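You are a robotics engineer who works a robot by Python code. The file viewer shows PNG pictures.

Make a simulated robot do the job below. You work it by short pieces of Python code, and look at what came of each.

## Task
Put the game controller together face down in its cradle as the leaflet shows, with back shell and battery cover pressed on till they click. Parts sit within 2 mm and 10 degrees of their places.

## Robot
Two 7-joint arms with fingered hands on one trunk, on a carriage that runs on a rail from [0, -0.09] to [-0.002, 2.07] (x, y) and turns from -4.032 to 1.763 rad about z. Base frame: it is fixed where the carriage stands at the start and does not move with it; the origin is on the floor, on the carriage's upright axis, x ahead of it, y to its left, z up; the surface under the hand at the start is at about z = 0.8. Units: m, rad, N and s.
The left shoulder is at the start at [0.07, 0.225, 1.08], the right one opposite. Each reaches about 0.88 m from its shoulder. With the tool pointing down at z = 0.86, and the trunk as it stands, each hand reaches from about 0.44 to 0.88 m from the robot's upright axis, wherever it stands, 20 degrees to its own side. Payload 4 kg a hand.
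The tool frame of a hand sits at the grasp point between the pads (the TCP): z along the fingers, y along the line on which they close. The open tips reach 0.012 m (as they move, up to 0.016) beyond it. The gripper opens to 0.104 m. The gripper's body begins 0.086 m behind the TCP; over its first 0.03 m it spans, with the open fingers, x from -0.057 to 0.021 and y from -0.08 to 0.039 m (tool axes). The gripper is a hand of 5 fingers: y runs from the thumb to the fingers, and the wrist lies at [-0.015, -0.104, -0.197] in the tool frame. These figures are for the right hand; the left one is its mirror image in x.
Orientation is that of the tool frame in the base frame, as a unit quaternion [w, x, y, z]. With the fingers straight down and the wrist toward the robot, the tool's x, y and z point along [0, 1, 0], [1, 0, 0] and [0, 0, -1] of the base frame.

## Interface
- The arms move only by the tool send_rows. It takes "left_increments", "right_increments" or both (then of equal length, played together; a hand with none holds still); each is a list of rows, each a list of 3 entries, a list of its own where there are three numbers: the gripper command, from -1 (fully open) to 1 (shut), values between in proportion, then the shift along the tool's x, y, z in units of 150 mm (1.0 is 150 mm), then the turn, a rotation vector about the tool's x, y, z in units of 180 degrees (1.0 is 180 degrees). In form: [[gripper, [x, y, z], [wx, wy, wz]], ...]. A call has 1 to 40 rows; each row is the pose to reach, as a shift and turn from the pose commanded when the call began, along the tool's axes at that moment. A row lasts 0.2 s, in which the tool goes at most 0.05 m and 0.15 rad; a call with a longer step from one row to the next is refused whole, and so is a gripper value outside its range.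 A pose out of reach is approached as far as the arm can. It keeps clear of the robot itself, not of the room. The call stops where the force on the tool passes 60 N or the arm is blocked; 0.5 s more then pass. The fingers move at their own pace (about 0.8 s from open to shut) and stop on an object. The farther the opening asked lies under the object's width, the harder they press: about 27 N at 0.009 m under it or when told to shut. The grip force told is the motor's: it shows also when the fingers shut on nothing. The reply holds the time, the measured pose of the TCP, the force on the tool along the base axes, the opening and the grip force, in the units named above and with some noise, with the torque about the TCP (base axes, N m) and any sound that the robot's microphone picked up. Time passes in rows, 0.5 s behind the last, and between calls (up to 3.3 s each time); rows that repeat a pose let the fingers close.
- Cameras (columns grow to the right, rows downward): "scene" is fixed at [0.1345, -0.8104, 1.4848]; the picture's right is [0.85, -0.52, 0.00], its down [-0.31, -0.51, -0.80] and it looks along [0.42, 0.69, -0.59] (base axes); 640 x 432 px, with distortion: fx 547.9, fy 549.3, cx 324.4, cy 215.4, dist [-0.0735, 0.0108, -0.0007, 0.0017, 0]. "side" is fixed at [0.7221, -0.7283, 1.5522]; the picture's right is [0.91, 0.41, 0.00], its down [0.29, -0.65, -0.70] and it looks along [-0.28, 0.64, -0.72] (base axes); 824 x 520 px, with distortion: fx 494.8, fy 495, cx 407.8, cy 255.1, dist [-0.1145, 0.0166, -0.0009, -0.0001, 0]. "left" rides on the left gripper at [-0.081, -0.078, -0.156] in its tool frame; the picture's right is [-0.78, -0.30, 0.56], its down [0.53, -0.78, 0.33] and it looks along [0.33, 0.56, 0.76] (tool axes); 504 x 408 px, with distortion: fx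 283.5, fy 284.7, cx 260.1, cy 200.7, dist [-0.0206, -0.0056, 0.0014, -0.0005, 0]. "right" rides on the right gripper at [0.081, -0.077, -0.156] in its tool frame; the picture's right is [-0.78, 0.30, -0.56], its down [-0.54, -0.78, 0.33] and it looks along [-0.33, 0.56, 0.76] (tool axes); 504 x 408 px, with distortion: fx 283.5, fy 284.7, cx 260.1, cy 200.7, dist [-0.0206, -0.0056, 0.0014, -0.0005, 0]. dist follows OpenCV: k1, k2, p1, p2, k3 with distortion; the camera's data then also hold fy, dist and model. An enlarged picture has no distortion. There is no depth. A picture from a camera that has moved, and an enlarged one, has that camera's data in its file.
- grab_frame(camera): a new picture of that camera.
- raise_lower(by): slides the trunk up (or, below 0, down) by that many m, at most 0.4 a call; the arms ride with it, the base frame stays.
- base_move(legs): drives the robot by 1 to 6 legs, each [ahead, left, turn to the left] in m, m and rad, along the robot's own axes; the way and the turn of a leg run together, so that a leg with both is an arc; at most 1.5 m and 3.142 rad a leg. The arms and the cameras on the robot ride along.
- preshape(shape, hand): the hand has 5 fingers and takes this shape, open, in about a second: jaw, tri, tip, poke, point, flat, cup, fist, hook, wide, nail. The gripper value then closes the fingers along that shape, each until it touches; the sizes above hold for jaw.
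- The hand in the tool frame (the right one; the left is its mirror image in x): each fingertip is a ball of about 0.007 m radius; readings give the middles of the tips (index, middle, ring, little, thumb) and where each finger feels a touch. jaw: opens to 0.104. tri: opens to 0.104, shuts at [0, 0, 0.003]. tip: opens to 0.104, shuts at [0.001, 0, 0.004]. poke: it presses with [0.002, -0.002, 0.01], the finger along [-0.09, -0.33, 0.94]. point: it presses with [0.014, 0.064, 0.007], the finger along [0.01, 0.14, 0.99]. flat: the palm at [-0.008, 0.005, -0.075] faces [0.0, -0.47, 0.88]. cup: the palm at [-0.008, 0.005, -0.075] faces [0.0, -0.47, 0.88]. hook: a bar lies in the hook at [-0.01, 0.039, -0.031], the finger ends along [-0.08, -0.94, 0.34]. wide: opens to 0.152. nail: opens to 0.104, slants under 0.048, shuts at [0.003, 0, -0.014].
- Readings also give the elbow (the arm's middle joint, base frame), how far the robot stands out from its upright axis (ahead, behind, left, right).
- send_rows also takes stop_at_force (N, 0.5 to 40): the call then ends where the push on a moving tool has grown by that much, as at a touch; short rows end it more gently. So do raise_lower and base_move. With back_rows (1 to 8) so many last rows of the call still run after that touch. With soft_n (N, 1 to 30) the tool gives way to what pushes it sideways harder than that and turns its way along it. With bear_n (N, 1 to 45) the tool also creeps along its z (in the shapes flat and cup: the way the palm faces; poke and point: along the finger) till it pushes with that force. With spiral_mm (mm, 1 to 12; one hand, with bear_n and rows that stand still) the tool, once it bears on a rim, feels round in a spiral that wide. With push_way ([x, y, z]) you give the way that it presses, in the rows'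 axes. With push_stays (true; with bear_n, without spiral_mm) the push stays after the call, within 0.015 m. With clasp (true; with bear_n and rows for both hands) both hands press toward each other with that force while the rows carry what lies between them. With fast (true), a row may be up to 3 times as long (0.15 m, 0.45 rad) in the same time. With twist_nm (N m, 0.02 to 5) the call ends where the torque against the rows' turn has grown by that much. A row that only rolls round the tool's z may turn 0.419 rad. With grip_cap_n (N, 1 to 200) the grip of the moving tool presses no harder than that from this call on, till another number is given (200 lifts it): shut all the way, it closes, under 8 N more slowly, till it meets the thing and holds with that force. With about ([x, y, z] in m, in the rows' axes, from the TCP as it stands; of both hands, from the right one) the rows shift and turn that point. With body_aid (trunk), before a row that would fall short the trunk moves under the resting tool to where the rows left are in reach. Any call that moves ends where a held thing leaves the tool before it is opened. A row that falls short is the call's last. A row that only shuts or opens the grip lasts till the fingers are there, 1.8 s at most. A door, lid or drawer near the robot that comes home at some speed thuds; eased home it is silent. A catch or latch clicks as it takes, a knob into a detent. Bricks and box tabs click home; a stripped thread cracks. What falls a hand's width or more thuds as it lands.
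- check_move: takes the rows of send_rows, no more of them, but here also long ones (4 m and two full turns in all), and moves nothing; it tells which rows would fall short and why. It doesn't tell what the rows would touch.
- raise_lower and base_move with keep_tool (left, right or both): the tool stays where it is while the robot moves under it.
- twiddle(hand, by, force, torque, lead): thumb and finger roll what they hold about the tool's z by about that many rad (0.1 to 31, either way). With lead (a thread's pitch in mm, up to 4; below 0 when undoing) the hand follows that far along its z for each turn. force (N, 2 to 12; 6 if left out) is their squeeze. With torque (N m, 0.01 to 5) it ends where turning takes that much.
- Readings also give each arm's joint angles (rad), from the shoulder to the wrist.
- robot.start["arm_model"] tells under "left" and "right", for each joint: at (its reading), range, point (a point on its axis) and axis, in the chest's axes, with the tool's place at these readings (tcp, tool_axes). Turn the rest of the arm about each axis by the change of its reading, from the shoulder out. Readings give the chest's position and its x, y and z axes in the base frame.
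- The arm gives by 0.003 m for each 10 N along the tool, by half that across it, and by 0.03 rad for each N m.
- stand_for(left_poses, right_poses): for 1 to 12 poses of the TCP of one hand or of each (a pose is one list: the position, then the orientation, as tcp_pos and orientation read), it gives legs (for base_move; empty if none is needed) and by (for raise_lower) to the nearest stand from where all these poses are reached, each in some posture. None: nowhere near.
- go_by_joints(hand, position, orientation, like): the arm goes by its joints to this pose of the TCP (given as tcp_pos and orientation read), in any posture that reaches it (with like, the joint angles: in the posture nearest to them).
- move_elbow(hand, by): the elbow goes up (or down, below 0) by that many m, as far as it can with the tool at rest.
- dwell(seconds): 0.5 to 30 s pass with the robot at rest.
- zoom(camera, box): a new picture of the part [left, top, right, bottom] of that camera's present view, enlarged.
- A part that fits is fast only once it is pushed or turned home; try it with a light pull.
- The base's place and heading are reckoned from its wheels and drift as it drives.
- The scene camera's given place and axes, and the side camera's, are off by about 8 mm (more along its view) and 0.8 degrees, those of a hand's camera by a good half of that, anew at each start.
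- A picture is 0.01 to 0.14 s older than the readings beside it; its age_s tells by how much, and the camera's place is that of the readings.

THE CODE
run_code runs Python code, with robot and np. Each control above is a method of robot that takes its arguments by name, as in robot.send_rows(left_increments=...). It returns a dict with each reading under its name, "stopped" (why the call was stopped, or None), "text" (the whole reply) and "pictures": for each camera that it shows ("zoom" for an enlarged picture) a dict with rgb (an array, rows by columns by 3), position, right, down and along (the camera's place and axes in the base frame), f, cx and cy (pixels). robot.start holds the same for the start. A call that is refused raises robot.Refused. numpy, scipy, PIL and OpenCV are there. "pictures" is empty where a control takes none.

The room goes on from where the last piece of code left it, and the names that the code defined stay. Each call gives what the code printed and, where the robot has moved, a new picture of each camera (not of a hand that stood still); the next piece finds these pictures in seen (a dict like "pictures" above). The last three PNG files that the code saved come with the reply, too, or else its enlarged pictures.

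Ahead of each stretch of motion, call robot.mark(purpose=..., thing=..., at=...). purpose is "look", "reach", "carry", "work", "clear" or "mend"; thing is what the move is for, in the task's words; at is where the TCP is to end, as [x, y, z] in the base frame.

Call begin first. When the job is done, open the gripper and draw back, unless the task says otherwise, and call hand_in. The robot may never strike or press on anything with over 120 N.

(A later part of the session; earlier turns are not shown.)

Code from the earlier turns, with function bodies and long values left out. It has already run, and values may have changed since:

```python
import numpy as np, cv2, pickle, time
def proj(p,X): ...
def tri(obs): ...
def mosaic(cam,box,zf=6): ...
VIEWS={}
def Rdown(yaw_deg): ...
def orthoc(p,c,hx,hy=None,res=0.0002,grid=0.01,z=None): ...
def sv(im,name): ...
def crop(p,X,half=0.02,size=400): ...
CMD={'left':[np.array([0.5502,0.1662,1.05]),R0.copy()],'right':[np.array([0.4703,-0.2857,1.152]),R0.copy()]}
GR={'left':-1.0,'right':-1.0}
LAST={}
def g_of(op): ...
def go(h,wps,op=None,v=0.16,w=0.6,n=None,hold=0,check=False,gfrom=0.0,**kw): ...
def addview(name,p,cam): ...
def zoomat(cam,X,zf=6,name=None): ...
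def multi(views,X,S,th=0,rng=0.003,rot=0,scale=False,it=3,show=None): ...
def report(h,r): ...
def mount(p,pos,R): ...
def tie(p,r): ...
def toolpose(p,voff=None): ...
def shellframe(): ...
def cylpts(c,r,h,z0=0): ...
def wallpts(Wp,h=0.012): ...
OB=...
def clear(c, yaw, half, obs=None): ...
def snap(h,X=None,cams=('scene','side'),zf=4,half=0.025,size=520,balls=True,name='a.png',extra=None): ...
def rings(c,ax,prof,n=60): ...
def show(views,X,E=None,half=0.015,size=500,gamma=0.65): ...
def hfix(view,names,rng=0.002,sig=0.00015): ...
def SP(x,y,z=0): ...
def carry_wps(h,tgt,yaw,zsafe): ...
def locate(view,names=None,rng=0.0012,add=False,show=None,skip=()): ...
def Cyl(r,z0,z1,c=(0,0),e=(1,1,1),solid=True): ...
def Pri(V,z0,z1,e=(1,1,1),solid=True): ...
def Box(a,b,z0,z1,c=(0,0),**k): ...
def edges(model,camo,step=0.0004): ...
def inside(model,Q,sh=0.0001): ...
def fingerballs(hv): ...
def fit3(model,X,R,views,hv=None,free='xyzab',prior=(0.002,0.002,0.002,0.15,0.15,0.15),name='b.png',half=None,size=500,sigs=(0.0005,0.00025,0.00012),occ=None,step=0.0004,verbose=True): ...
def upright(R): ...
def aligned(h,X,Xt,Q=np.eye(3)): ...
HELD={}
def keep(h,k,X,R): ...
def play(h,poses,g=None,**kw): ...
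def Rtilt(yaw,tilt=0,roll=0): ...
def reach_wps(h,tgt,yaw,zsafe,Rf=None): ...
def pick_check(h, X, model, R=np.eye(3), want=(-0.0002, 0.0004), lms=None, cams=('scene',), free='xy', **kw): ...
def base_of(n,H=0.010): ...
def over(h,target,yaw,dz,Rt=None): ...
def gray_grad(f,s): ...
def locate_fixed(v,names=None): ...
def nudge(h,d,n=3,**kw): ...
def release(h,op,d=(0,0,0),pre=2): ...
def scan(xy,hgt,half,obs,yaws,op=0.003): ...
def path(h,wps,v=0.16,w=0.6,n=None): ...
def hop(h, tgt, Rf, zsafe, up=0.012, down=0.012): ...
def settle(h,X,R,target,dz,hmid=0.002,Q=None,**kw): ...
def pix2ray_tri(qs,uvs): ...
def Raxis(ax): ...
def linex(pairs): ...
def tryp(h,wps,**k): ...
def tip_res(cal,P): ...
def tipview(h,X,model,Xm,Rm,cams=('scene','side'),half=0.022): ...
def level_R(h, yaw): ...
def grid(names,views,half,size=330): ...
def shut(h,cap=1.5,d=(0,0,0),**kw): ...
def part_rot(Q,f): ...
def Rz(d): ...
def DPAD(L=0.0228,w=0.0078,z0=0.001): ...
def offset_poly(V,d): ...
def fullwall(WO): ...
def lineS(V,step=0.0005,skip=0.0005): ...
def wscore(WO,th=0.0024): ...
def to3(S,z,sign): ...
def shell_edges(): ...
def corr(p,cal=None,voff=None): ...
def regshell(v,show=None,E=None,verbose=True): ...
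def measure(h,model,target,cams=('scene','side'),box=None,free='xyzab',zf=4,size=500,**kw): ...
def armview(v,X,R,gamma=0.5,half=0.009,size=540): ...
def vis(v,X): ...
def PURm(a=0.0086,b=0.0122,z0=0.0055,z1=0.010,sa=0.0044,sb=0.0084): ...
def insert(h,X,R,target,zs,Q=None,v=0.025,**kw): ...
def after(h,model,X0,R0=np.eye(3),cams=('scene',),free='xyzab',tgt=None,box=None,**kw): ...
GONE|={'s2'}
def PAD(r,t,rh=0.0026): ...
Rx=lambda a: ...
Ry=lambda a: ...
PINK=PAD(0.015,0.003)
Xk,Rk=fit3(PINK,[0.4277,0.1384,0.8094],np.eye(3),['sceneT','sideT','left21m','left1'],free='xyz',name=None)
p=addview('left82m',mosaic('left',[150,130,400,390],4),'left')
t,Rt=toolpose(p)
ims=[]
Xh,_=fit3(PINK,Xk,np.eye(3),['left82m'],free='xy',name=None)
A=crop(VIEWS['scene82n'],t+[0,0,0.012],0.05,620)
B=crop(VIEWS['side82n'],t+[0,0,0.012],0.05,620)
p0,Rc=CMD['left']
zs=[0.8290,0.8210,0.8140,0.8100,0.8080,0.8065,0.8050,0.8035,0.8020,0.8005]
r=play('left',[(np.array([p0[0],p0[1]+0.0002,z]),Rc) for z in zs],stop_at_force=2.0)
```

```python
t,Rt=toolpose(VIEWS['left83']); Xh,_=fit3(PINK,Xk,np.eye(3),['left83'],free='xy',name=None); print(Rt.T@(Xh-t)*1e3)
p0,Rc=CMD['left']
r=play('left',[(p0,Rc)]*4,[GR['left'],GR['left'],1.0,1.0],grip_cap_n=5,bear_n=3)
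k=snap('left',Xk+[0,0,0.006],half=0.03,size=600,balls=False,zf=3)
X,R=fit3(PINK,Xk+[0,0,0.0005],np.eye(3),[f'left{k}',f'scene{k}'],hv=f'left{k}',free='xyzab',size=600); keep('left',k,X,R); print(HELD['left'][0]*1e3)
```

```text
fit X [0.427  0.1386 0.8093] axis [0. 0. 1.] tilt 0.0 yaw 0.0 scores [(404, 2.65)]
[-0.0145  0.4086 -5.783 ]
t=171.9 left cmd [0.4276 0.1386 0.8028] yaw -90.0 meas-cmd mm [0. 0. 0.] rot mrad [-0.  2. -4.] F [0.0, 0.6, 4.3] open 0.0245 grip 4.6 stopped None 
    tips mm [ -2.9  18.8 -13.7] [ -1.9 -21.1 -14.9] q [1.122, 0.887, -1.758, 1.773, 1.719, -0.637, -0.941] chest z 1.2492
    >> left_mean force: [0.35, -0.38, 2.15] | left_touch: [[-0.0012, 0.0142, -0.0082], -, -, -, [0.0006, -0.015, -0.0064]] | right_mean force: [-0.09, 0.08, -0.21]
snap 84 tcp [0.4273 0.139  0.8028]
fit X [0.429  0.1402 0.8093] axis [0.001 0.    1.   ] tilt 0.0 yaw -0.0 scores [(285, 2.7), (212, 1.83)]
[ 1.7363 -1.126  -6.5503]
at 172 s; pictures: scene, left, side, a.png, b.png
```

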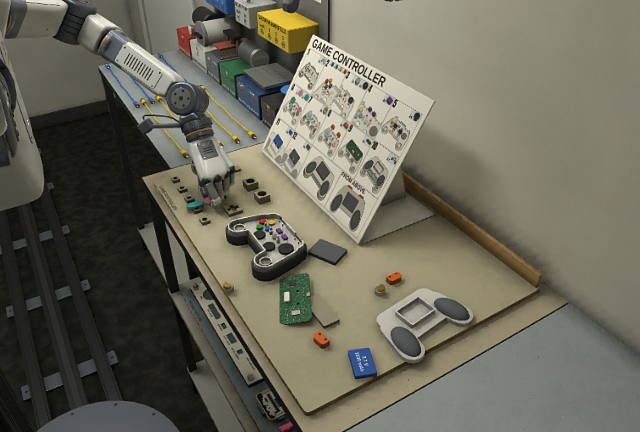

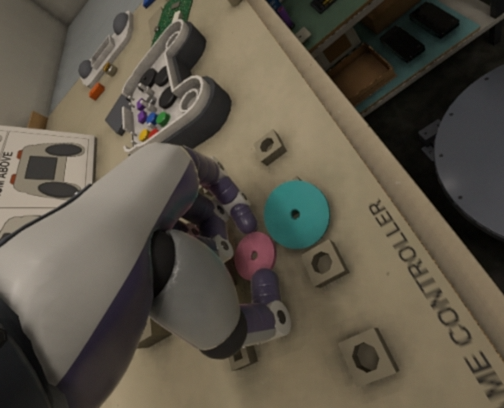

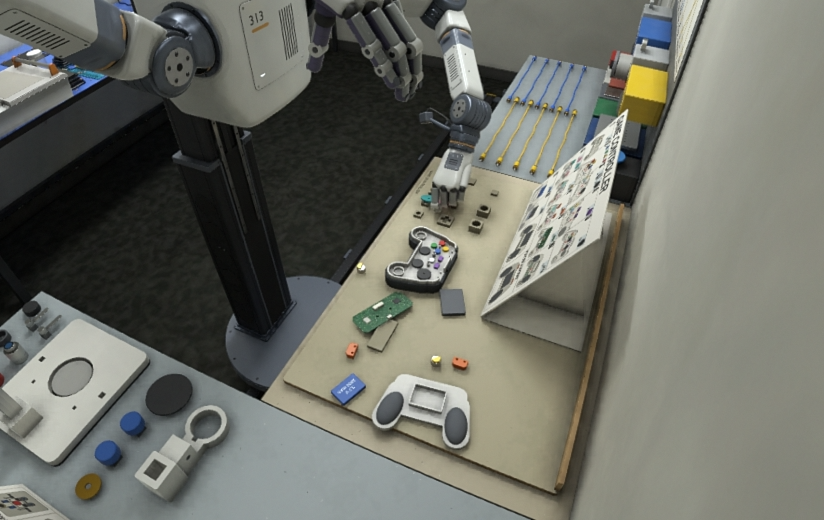

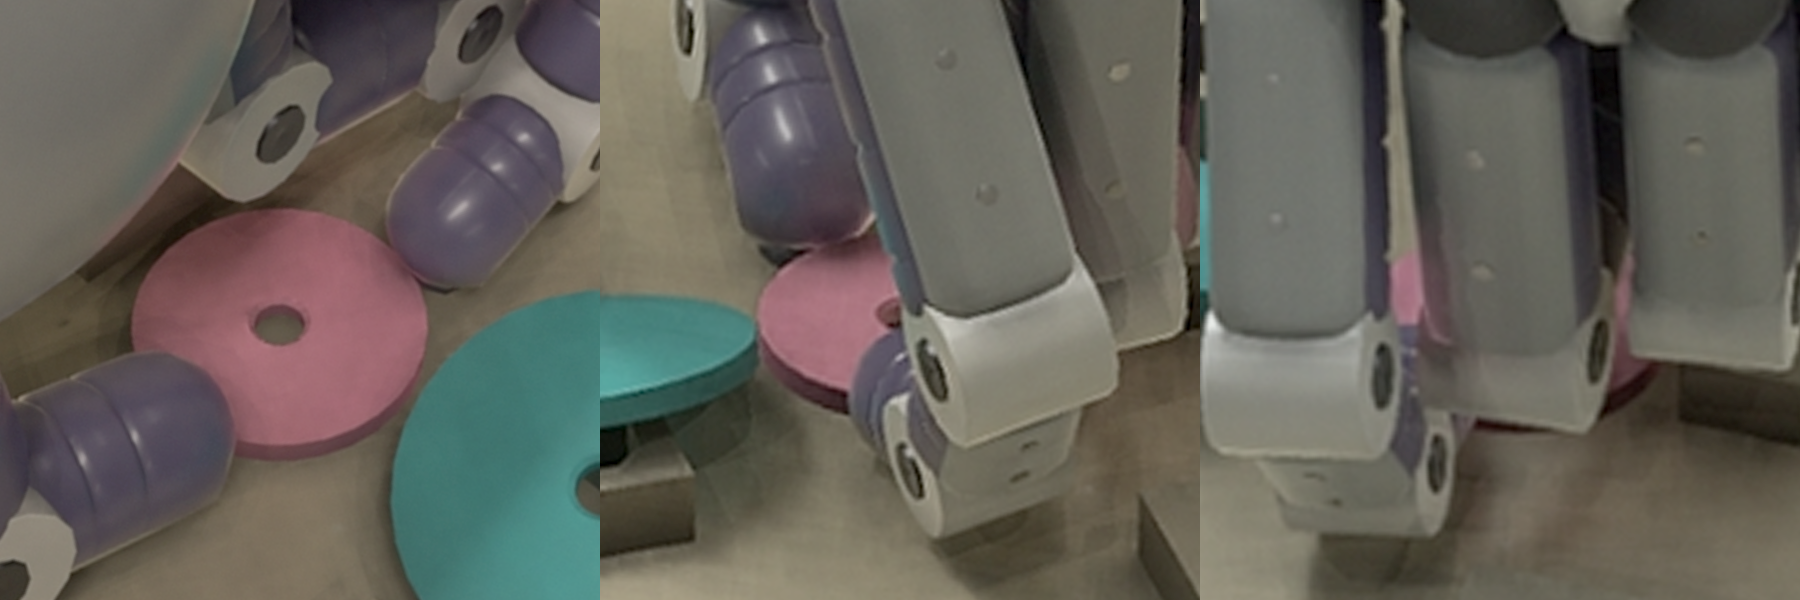

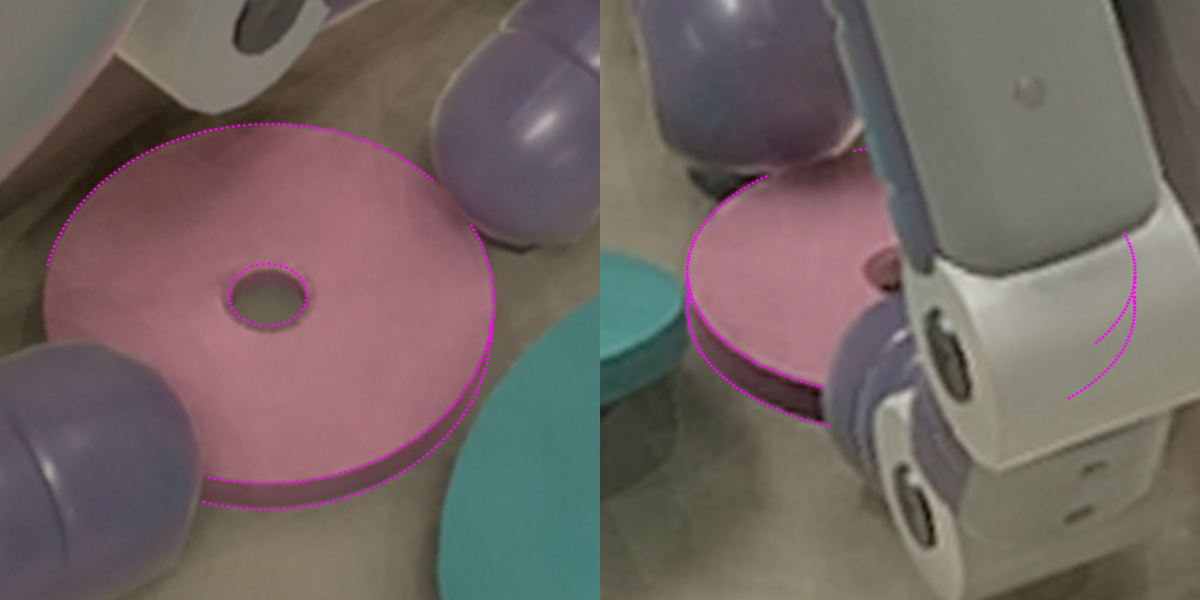

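```python
robot.mark(purpose='carry',thing='pink rubber pad',at=SP(0,-42,0).tolist())
p0,Rc=CMD['left']
r=play('left',[(p0+[0,0,z],Rc) for z in (0.003,0.008,0.016,0.024,0.030)],grip_cap_n=4)
k=snap('left',Xk+[0,0,0.036],half=0.03,size=600,balls=False,zf=3)
t,Rt=toolpose(VIEWS[f'left{k}'])
X,R=fit3(PINK,t+Rt@HELD['left'][0],Rt@HELD['left'][1],[f'left{k}',f'scene{k}'],hv=f'left{k}',free='xyzab',size=600); keep('left',k,X,R); print(HELD['left'][0]*1e3)
```

```text
t=173.3 left cmd [0.4276 0.1386 0.8328] yaw -90.0 meas-cmd mm [-0.2  0.9 -1.5] rot mrad [ 0.  0. -4.] F [0.3, -0.4, -0.5] open 0.0236 grip 3.3 stopped None 
    tips mm [ -1.9  19.3 -12.8] [ -2.2 -21.4 -14.7] q [1.166, 0.92, -1.738, 1.836, 1.709, -0.679, -0.887] chest z 1.2492
    >> left_touch: [[0.0001, 0.0137, -0.0081], -, -, -, [0.0009, -0.0151, -0.0073]]
snap 85 tcp [0.4271 0.1396 0.8315]
fit X [0.429  0.1407 0.8372] axis [0.007 0.    1.   ] tilt 0.4 yaw -0.1 scores [(288, 2.25), (216, 1.6)]
[ 1.8553 -1.1148 -5.7381]
at 173 s; pictures: scene, left, side, a.png, b.png
```

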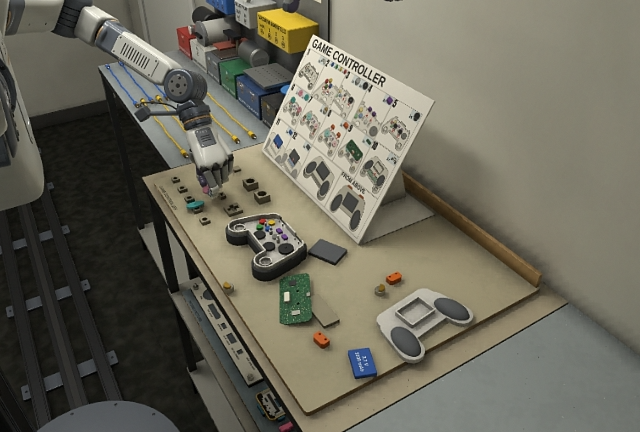

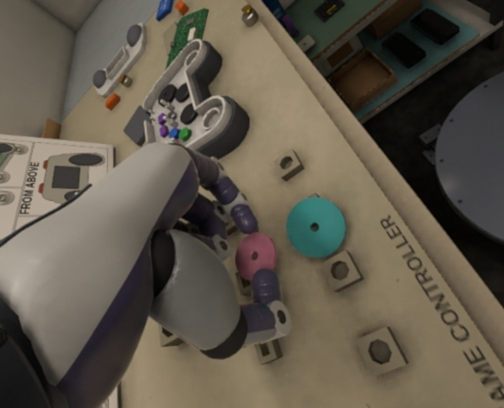

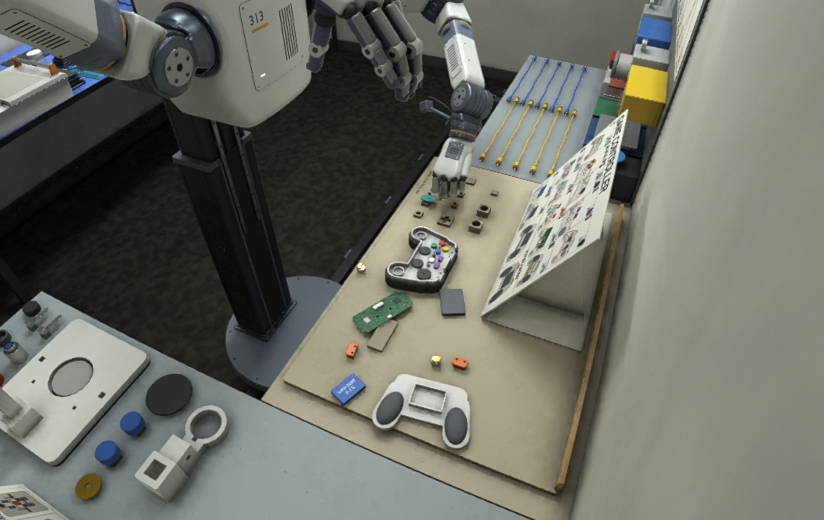

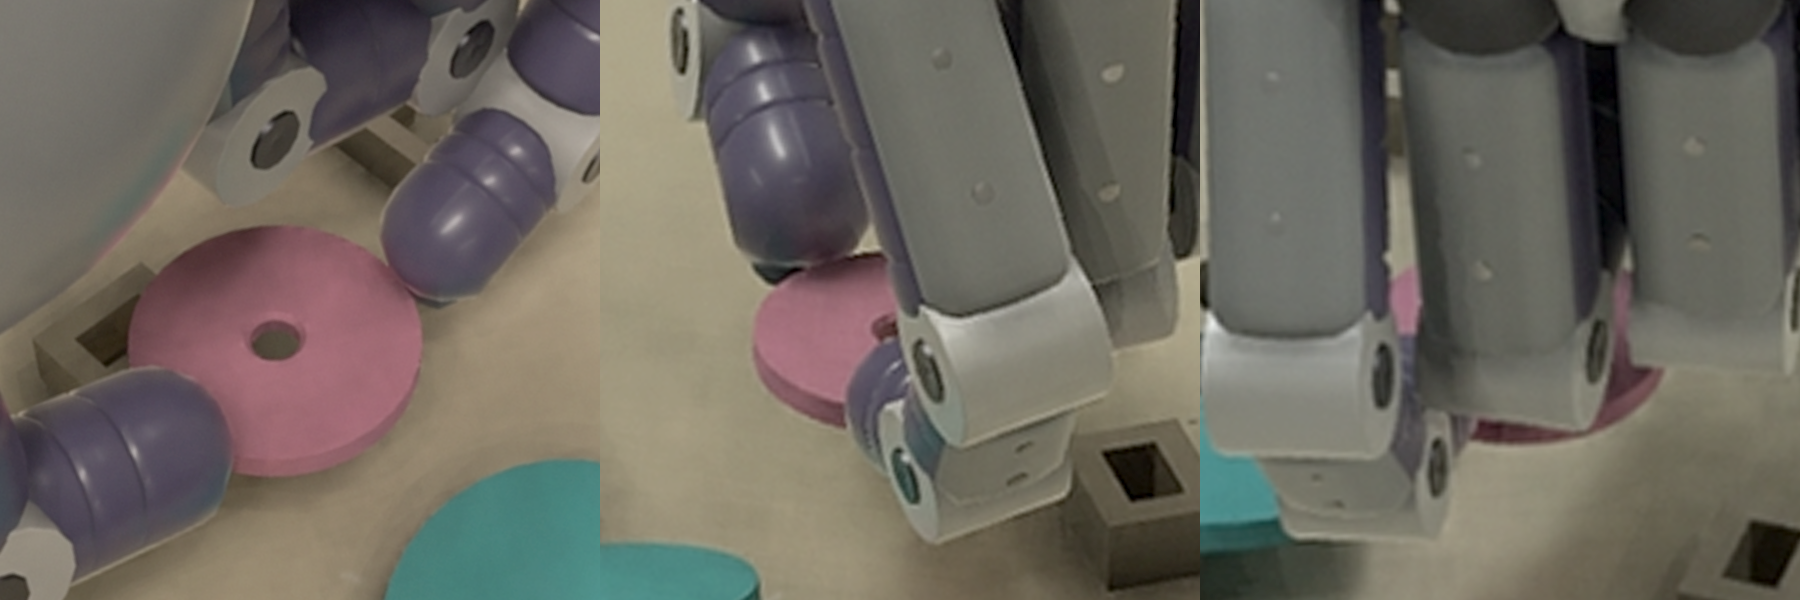

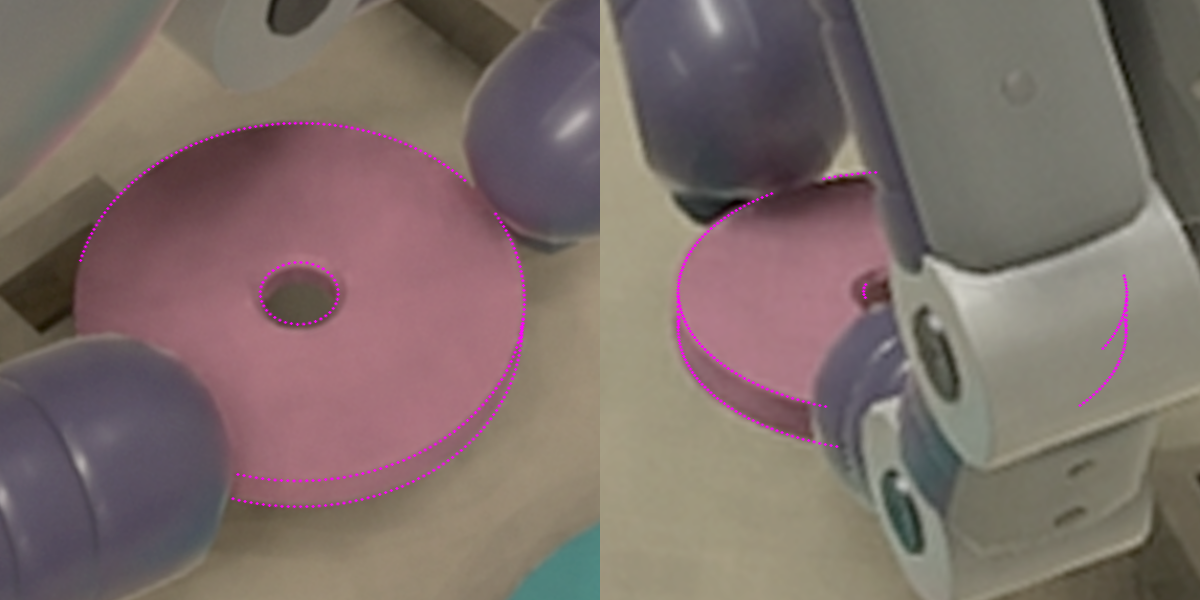

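```python
def chain_clear(c,yaw,chains,obs,Rt=None):
    # c: TCP in the shell frame; chains in tool mm
    Rt=Rdown(yaw) if Rt is None else Rt; best=[]
    for nm,ch in chains.items():
        ch=np.array(ch,float)*1e-3; Pp=np.vstack([ch[i]*(1-t)+ch[i+1]*t for i in range(len(ch)-1) for t in np.linspace(0,1,10)])
        W=c+Pp[:,:3]@Rt.T
        m=min(((np.linalg.norm(O[:,None]-W[None],axis=2)-Pp[:,3]).min(),n) for n,O in obs.items())
        best.append(f'{nm}-{m[1]} {m[0]*1e3:.1f}')
    return best
def nailch(o): return dict(idx=[(-2,19.3+o,-13.3,7),(-1,33.5+o,-19.5,8.2),(-3,40+o*.5,-42,8.5)],thb=[(-2,-21.4-o,-14.7,8),(-3,-41-o,-23,9.5),(-5,-44-o*.5,-50,11)],cur=[(11,4,-26,8.5),(12,29,-30,8.5),(28,27,-36,8.5),(27,1,-33,8.5)])
ob={k:v for k,v in OB.items() if k!='dpad'}
for yw in [-135,-120,-105,-90,-75,-60,-45,-30,-20,-10,0,10,15,20,25,30]:
    c=np.array([0,-0.0422,0.005])-Rdown(yw)@HELD['left'][0]
    print(yw,chain_clear(c,yw,nailch(0),ob),chain_clear(c,yw,nailch(3),ob)[:2])
sv(orthoc(VIEWS['sideB'],SP(-15,-35,12),0.06,0.05,res=0.00013,grid=0.01),'a.png')
```

```text
-135 ['idx-wallR 1.3', 'thb-wallC 2.8', 'cur-wallR 7.8'] ['idx-wallR 0.2', 'thb-wallC 1.8']
-120 ['idx-wallR -2.2', 'thb-pp-1 1.3', 'cur-wallR 7.3'] ['idx-wallR -3.1', 'thb-p2 1.6']
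-105 ['idx-wallR -4.0', 'thb-pp-1 -5.4', 'cur-wallR 7.1'] ['idx-wallR -4.9', 'thb-pp-1 -4.9']
-90 ['idx-wallR -5.0', 'thb-pp-1 -8.0', 'cur-wallR 6.9'] ['idx-wallR -5.9', 'thb-pp-1 -7.9']
-75 ['idx-wallR -5.3', 'thb-pp-1 -1.0', 'cur-wallR 7.0'] ['idx-wallR -6.4', 'thb-pp-1 -0.9']
-60 ['idx-wallR -5.6', 'thb-s2 1.3', 'cur-wallR 7.7'] ['idx-wallR -6.2', 'thb-s2 1.4']
-45 ['idx-wallR -5.9', 'thb-s2 1.4', 'cur-wallR 8.3'] ['idx-wallR -5.3', 'thb-s2 1.4']
-30 ['idx-wallR -4.5', 'thb-wallR 0.4', 'cur-wallR 8.5'] ['idx-wallR -5.3', 'thb-wallR -0.5']
-20 ['idx-wallR -3.4', 'thb-wallR -0.3', 'cur-wallR 8.9'] ['idx-wallR -4.4', 'thb-wallR -1.2']
-10 ['idx-wallR -2.9', 'thb-wallR 0.4', 'cur-pp-1 8.3'] ['idx-wallR -3.9', 'thb-wallR -0.5']
0 ['idx-wallR -2.8', 'thb-wallR 4.3', 'cur-pp-1 7.0'] ['idx-wallR -3.7', 'thb-wallR 3.7']
10 ['idx-wallR -0.4', 'thb-ring-1 5.0', 'cur-pp-1 6.8'] ['idx-wallR -1.0', 'thb-ring-1 4.0']
15 ['idx-pin-39 0.5', 'thb-ring-1 5.2', 'cur-pp-1 6.8'] ['idx-pin-39 -0.5', 'thb-ring-1 4.2']
20 ['idx-pin-39 0.8', 'thb-ring-1 5.8', 'cur-pp-1 7.1'] ['idx-pin-39 -0.3', 'thb-ring-1 4.8']
25 ['idx-pin-39 1.5', 'thb-wallR 4.3', 'cur-pp-1 7.4'] ['idx-pin-39 0.6', 'thb-wallR 3.8']
30 ['idx-pin-39 2.6', 'thb-wallR 2.2', 'cur-pp-1 7.6'] ['idx-pin-25 1.7', 'thb-wallR 1.6']
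at 173 s; pictures: a.png
```

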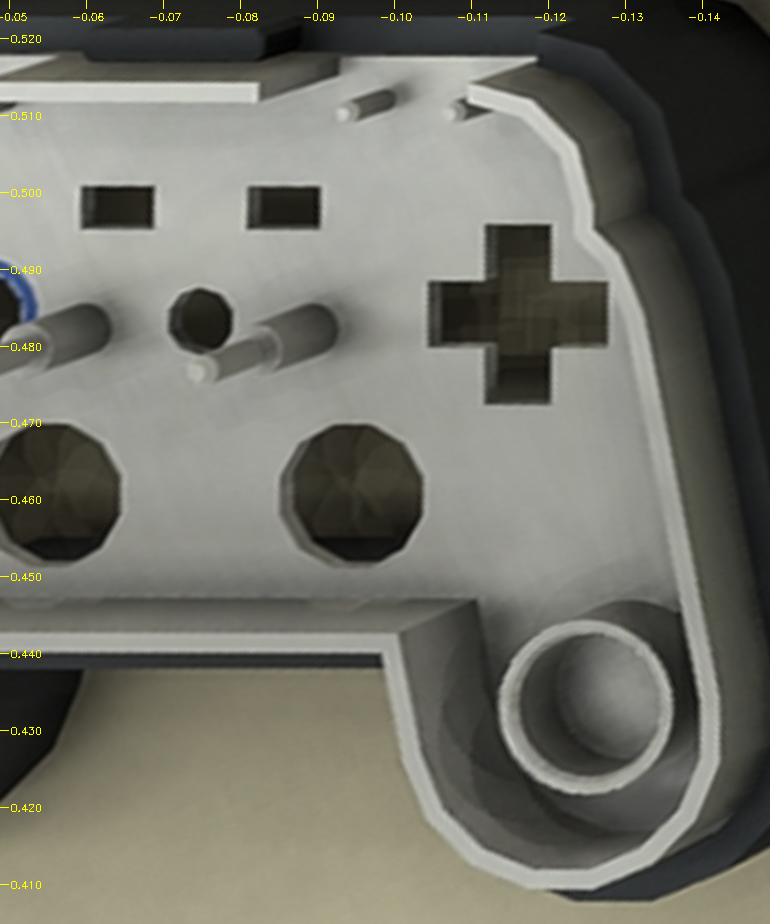

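```python
GONE|={'pink'}
TK=SP(-0.2,-42.3,5.0)
Rt=level_R('left',26)
tgt=over('left',TK,0,0.006,Rt); print(tgt)
robot.mark(purpose='carry',thing='pink rubber pad',at=(tgt-[0,0,0.006]).tolist())
r=go('left',hop('left',tgt,Rt,0.858,up=0.0,down=0.014),hold=2,check=True,w=0.55)
if r: X,R=measure('left',PINK,TK,cams=('scene','side'),free='xyzab',prior=(0.0015,0.0015,0.001,0.08,0.08,0.08),box=[170,60,480,408])
```

```text
[ 0.4815 -0.1072  0.833 ]
t=178.7 left cmd [ 0.4815 -0.1072  0.833 ] yaw 26.0 meas-cmd mm [-1.8  1.5 -2.5] rot mrad [-1.5 -0.7  2.6] F [-0.4, 0.2, -0.6] open 0.0237 grip 4.0 stopped None 
    tips mm [ -1.9  19.3 -12.8] [ -2.2 -21.4 -14.7] q [0.939, -0.08, -1.553, 1.417, 0.333, -1.78, 1.897] chest z 1.248
    >> left_mean force: [-0.36, 0.03, -0.19] | left_touch: [[0.0002, 0.0137, -0.0079], -, -, -, [0.0012, -0.0163, -0.0076]] | right_mean force: [-0.25, -0.37, 0.53]
left86 edges 258 / 335 med err 0.10 x [-0.01 -0.17  1.56  0.67 -0.55  0.39] tcp [ 0.4805 -0.1064  0.8308]
scene86 edges 591 / 801 med err 0.11 x [ 0.09  0.18 -0.5 ] 
side86 edges 310 / 427 med err 0.13 x [ 0.1   0.13 -1.97] 
fit X [ 0.4787 -0.1054  0.8365] axis [-0.012  0.009  1.   ] tilt 0.9 yaw 116.2 scores [(289, 2.69), (247, 2.36), (316, 2.59)]
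view 86 part - target mm [-0.98  0.7   3.79] in tool [ 1.76 -1.18 -5.7 ] tcp-cmd [-0.97  0.82 -2.17]
at 179 s; pictures: scene, left, side, b.png
```

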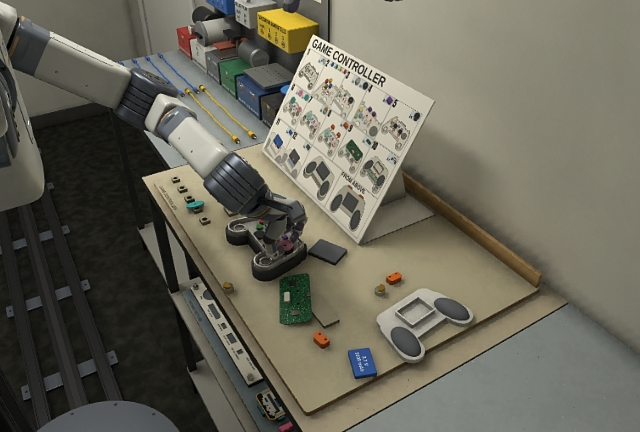

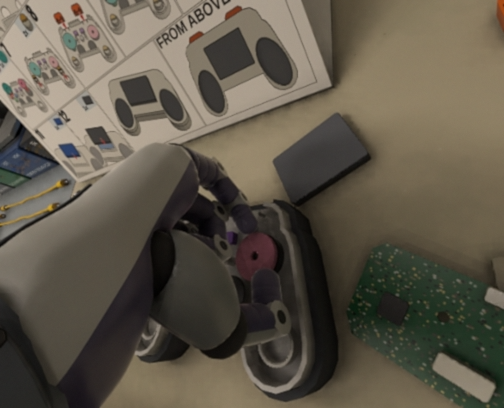

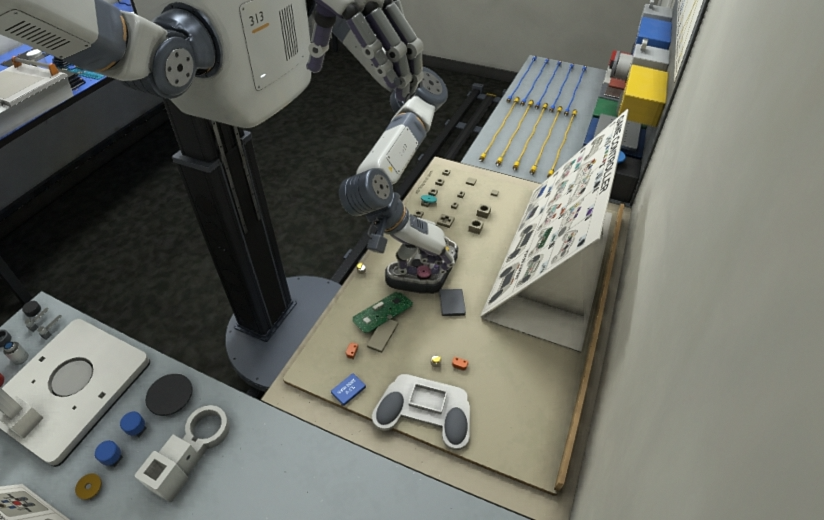

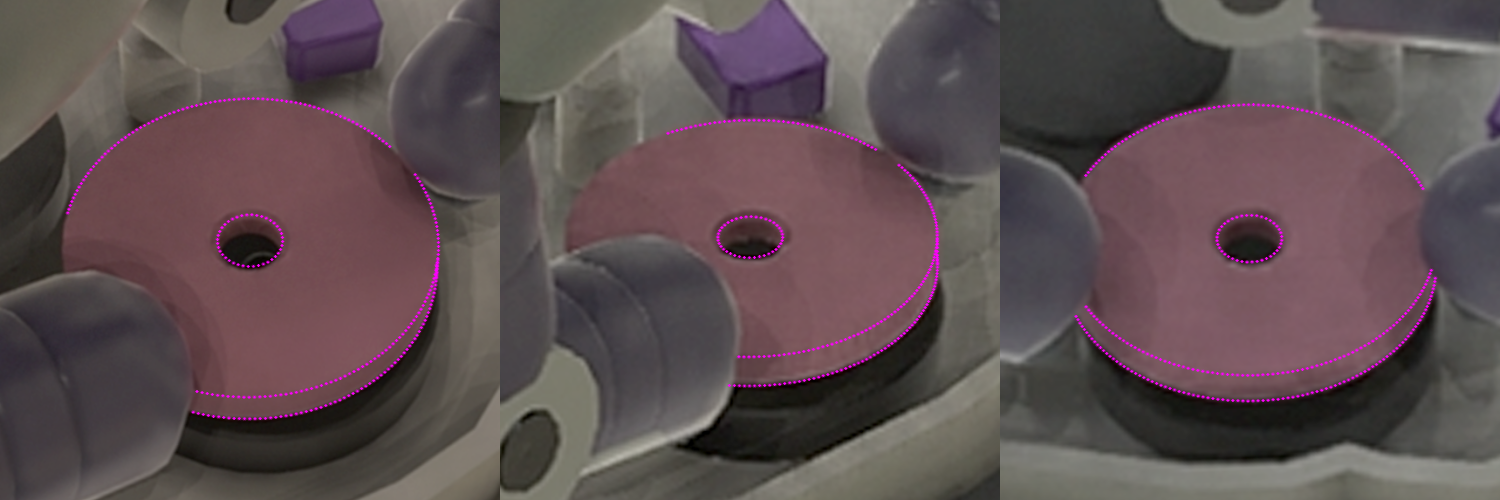

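```python
occ=(np.array([X+[0.009*np.cos(a),0.009*np.sin(a),0.0015] for a in np.arange(0,6.28,0.3)]+[X]),0.0062)
Xd,_=fit3([Cyl(0.0145,0,0.005)],SP(-0.2,-42.3,0),np.eye(3),['left86','scene86','side86'],hv='left86',free='xy',name='a.png',occ=(occ[0],np.full(len(occ[0]),0.0062))); print((Xd-SP(0,-42,0))*1e3)
TK=(TK+Xd+[0,0,0.005])/2
r=insert('left',X,R,TK,[0.0036,0.0004],Q=np.eye(3),v=0.01)
X,R=measure('left',PINK,TK,cams=('scene','side'),free='xyzab',prior=(0.0015,0.0015,0.001,0.08,0.08,0.08),box=[170,60,480,408])
```

```text
fit X [ 0.4797 -0.1057  0.8278] axis [0. 0. 1.] tilt 0.0 yaw 0.0 scores [(164, 2.68), (176, 2.11), (251, 1.75)]
[-0.2204  0.1003  0.    ]
t=179.9 left cmd [ 0.4825 -0.1077  0.8296] yaw 26.0 meas-cmd mm [-0.8  1.1 -0.7] rot mrad [-1.5 -0.7  2.6] F [0.5, 0.3, 0.5] open 0.0237 grip 3.5 stopped None 
    tips mm [ -1.9  19.3 -12.8] [ -2.2 -21.4 -14.7] q [0.937, -0.082, -1.553, 1.407, 0.332, -1.773, 1.895] chest z 1.248
    >> left_touch: [[0.0001, 0.0135, -0.0083], -, -, -, [0.0008, -0.0157, -0.007]]
left87 edges 251 / 328 med err 0.10 x [ 0.07  0.07  0.38 -0.32 -0.48  0.32] tcp [ 0.4815 -0.1071  0.8289]
scene87 edges 597 / 785 med err 0.11 x [ 0.09  0.17 -0.42] 
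side87 edges 317 / 417 med err 0.10 x [ 0.03  0.22 -1.84] 
fit X [ 0.4797 -0.106   0.8345] axis [-0.013  0.01   1.   ] tilt 0.9 yaw 116.1 scores [(290, 2.63), (247, 2.38), (316, 2.49)]
view 87 part - target mm [-0.04 -0.15  1.72] in tool [ 1.84 -1.12 -5.56] tcp-cmd [-1.02  0.57 -0.71]
at 180 s; pictures: scene, side, a.png, b.png
```

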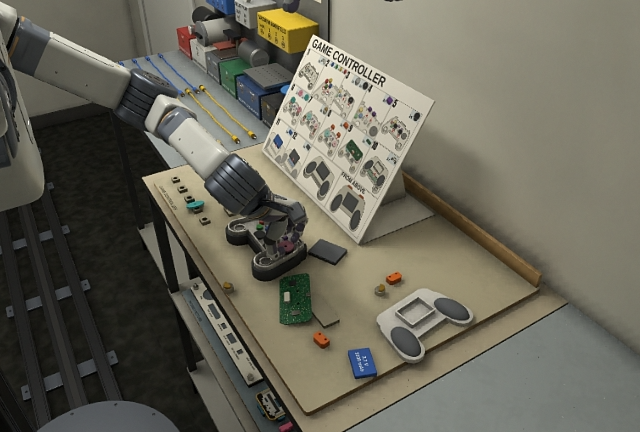

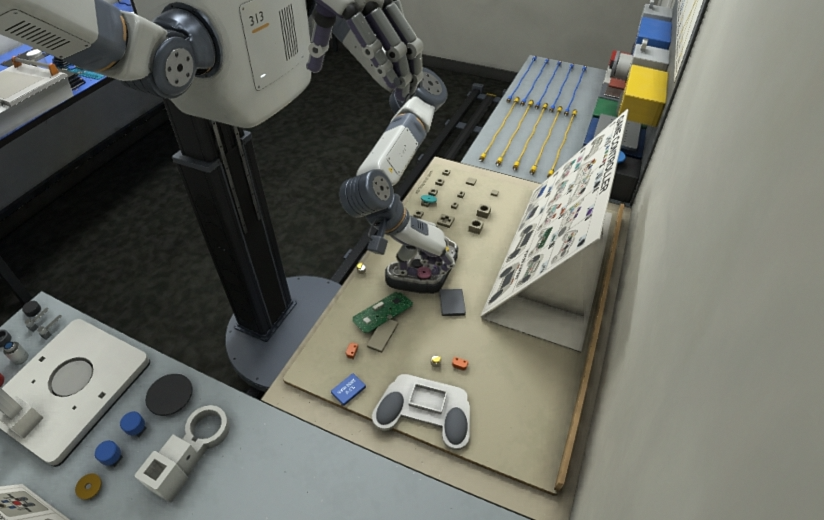

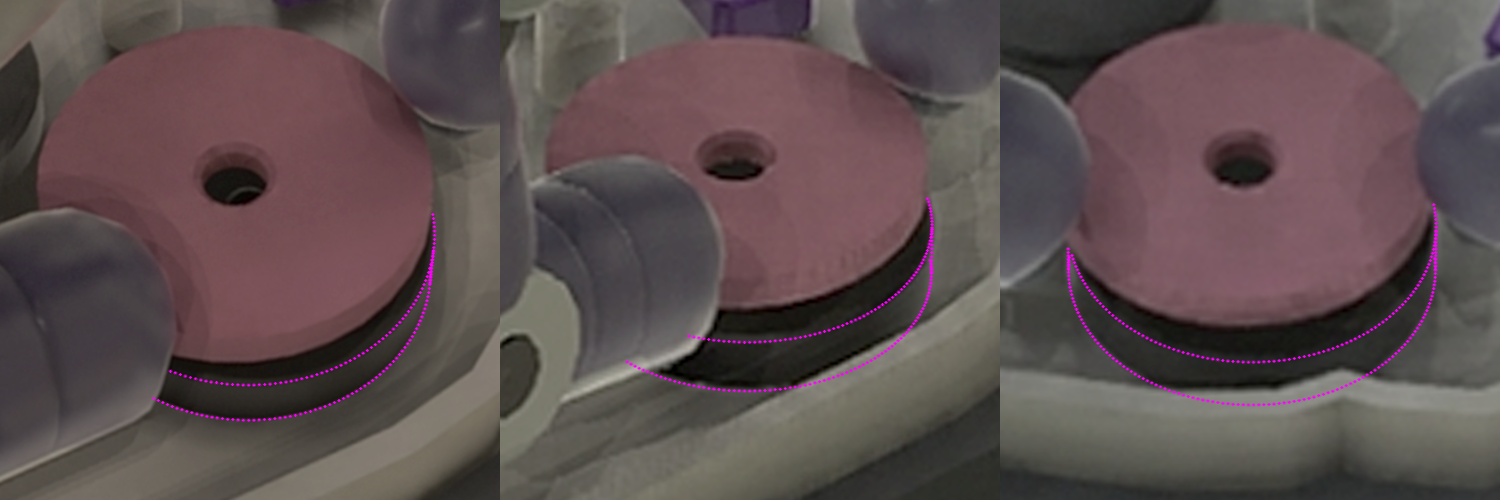

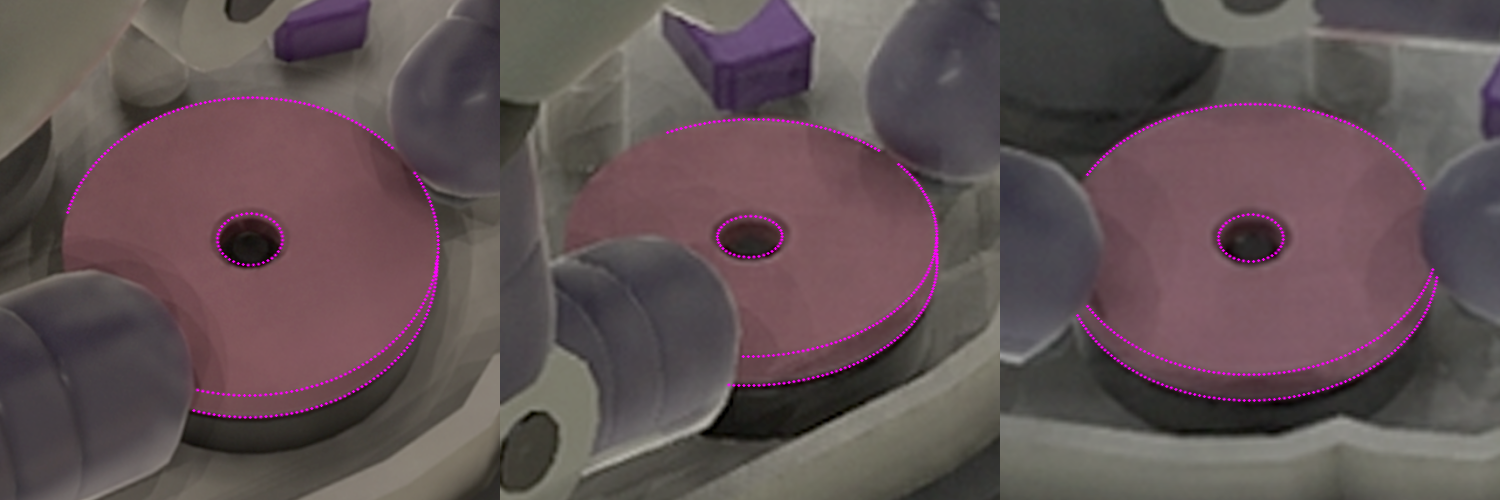

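```python
r=release('left',0.034,(0,0.1,-1.0),pre=2)
X,R=after('left',PINK,TK,cams=('scene','side'),box=[170,60,480,408])
```

```text
t=181.5 left cmd [ 0.4825 -0.1076  0.8286] yaw 26.0 meas-cmd mm [-1.1  1.3 -0.6] rot mrad [-1.5 -0.7  2.6] F [0.3, -0.4, 0.5] open 0.0338 grip 0.1 stopped None 
    tips mm [ -1.9  25.2 -13.6] [ -3.  -25.1 -14.9] q [0.935, -0.084, -1.553, 1.403, 0.33, -1.77, 1.895] chest z 1.248
    >> left_mean force: [0.06, 0.01, 0.12] | right_mean force: [0.21, 0.09, -0.24]
left88 edges 240 / 305 med err 0.09 x [ 0.14 -0.02  0.36  0.04 -0.71  0.12] tcp [ 0.4815 -0.1072  0.8276]
scene88 edges 562 / 759 med err 0.10 x [ 0.16  0.23 -0.8 ] 
side88 edges 292 / 384 med err 0.11 x [ 0.11  0.06 -2.8 ] 
fit X [ 0.4796 -0.1056  0.833 ] axis [0.001 0.001 1.   ] tilt 0.1 yaw -0.0 scores [(328, 2.59), (260, 2.17), (414, 2.36)]
view 88 off mm [-0.1   0.26  0.26]
at 182 s; pictures: scene, left, side, b.png
```

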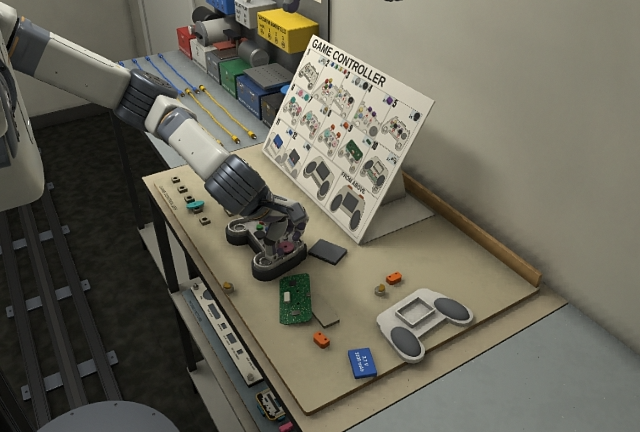

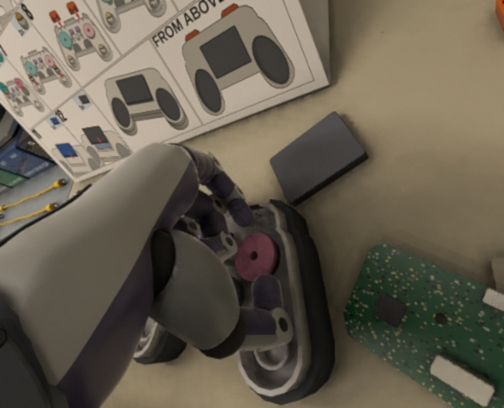

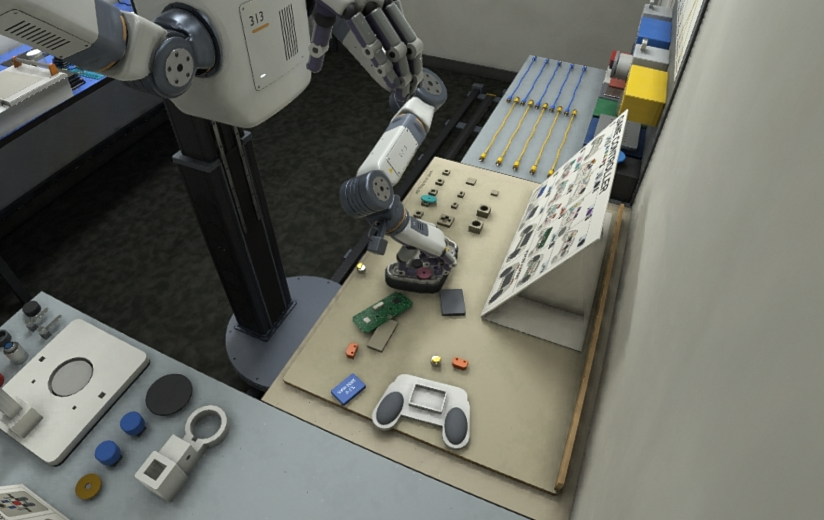

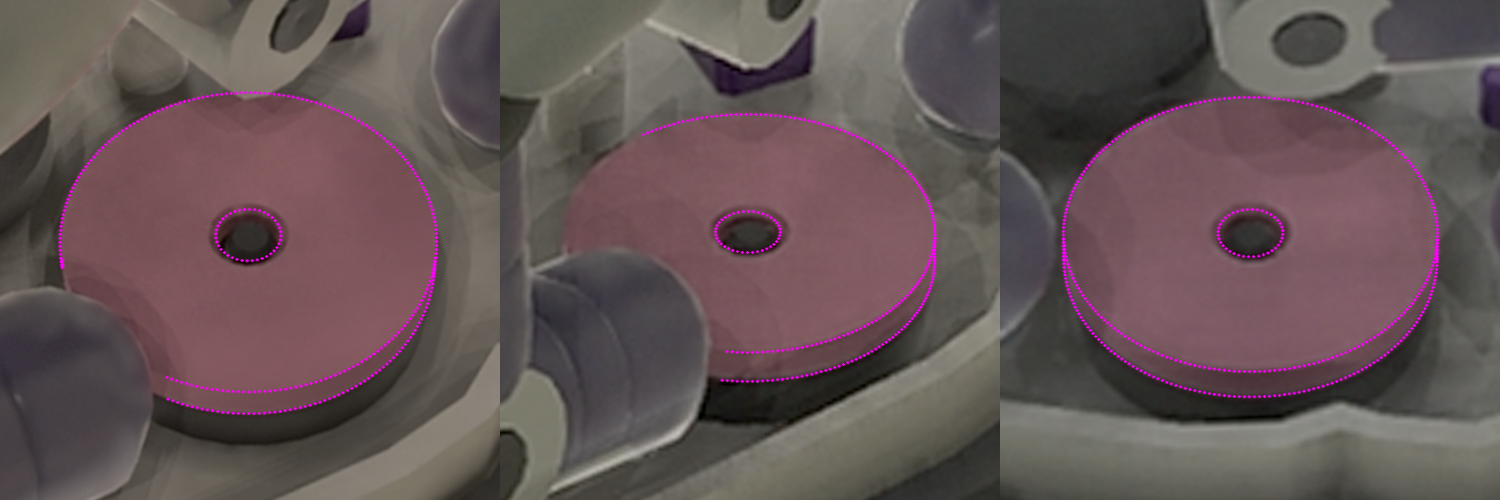

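```python
p=addview('left88m',mosaic('left',[190,90,504,408],4),'left'); tie(p,LAST['r']); regshell('left88m')
OB['pink']=cylpts((0,-0.042),0.015,0.008)
ob={k:v for k,v in OB.items()}
def tipch(hw,o=0):
    a=hw+5.6+o
    return dict(idx=[(-0.5,a+2.5,9.5,2.5),(-0.5,a,3.8,6.8),(-0.5,a+9.5,-8,7.5),(-1,a+17,-30,8)],thb=[(0,-a-2.8,9.8,2.5),(0,-a,3.2,7.4),(0,-a-13,-17,9),(0,-a-18,-43,10)],cur=[(11,4,-26,8.5),(12,29,-30,8.5),(28,27,-36,8.5),(27,1,-33,8.5)])
for yw in [-135,-120,-105,-90,-75,-60,-45,-35,-30,-25,-20,-10,0,10,20,30]:
    c=np.array([0,0.042,0.0128])
    print(yw,chain_clear(c,yw,tipch(19.5),ob),chain_clear(c,yw,tipch(19.5,3),ob)[:2])
```

```text
left88m edges 244 / 320 med err 0.09 x [ 0.11  0.01  0.49  0.04 -0.7   0.11] tcp [ 0.4815 -0.1072  0.8276]
-135 ['idx-s1 -3.4', 'thb-wallL -6.9', 'cur-pp1 15.9'] ['idx-s1 -3.3', 'thb-wallL -4.8']
-120 ['idx-s1 -3.1', 'thb-wallL -4.9', 'cur-pp1 16.0'] ['idx-s1 -3.1', 'thb-wallL -2.0']
-105 ['idx-pp1 -4.1', 'thb-wallL -5.8', 'cur-pp1 17.0'] ['idx-pp1 -4.0', 'thb-wallL -2.8']
-90 ['idx-pp1 -6.7', 'thb-wallL -6.5', 'cur-pp1 19.3'] ['idx-pp1 -6.7', 'thb-wallL -3.6']
-75 ['idx-p1 -1.4', 'thb-wallL -7.3', 'cur-pp1 22.7'] ['idx-p1 -2.0', 'thb-wallL -5.9']
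-60 ['idx-p1 -2.5', 'thb-wallL -4.3', 'cur-wallL 22.5'] ['idx-p1 -3.5', 'thb-wallL -6.0']
-45 ['idx-p1 1.1', 'thb-wallL 0.6', 'cur-wallL 21.2'] ['idx-p1 -0.5', 'thb-wallL -0.9']
-35 ['idx-pin25 0.1', 'thb-green 3.5', 'cur-wallL 20.7'] ['idx-pin25 -2.0', 'thb-wallL 3.6']
-30 ['idx-pin25 -0.4', 'thb-green 2.6', 'cur-wallL 20.5'] ['idx-pin25 -2.6', 'thb-ring1 5.1']
-25 ['idx-pin25 -0.0', 'thb-green 1.9', 'cur-wallL 20.4'] ['idx-pin25 -2.1', 'thb-ring1 4.2']
-20 ['idx-pin39 0.1', 'thb-green 1.2', 'cur-wallL 20.3'] ['idx-pin25 -0.6', 'thb-ring1 3.6']
-10 ['idx-pin39 -3.2', 'thb-green 0.3', 'cur-wallL 20.3'] ['idx-pin39 -4.5', 'thb-green 2.8']
0 ['idx-pin39 -3.3', 'thb-green 0.1', 'cur-wallL 20.2'] ['idx-pin39 -4.5', 'thb-wallL 0.8']
10 ['idx-wallL -3.9', 'thb-s1 0.2', 'cur-wallL 20.2'] ['idx-wallL -6.0', 'thb-wallL -0.7']
20 ['idx-wallL -4.0', 'thb-s1 -2.7', 'cur-wallL 20.3'] ['idx-wallL -6.1', 'thb-s1 -3.2']
30 ['idx-wallL -5.3', 'thb-s1 -3.3', 'cur-wallL 20.4'] ['idx-wallL -6.4', 'thb-s1 -3.6']
at 182 s; pictures: 1309_zoom.png, 1310_zoom.png, 1311_zoom.png
```

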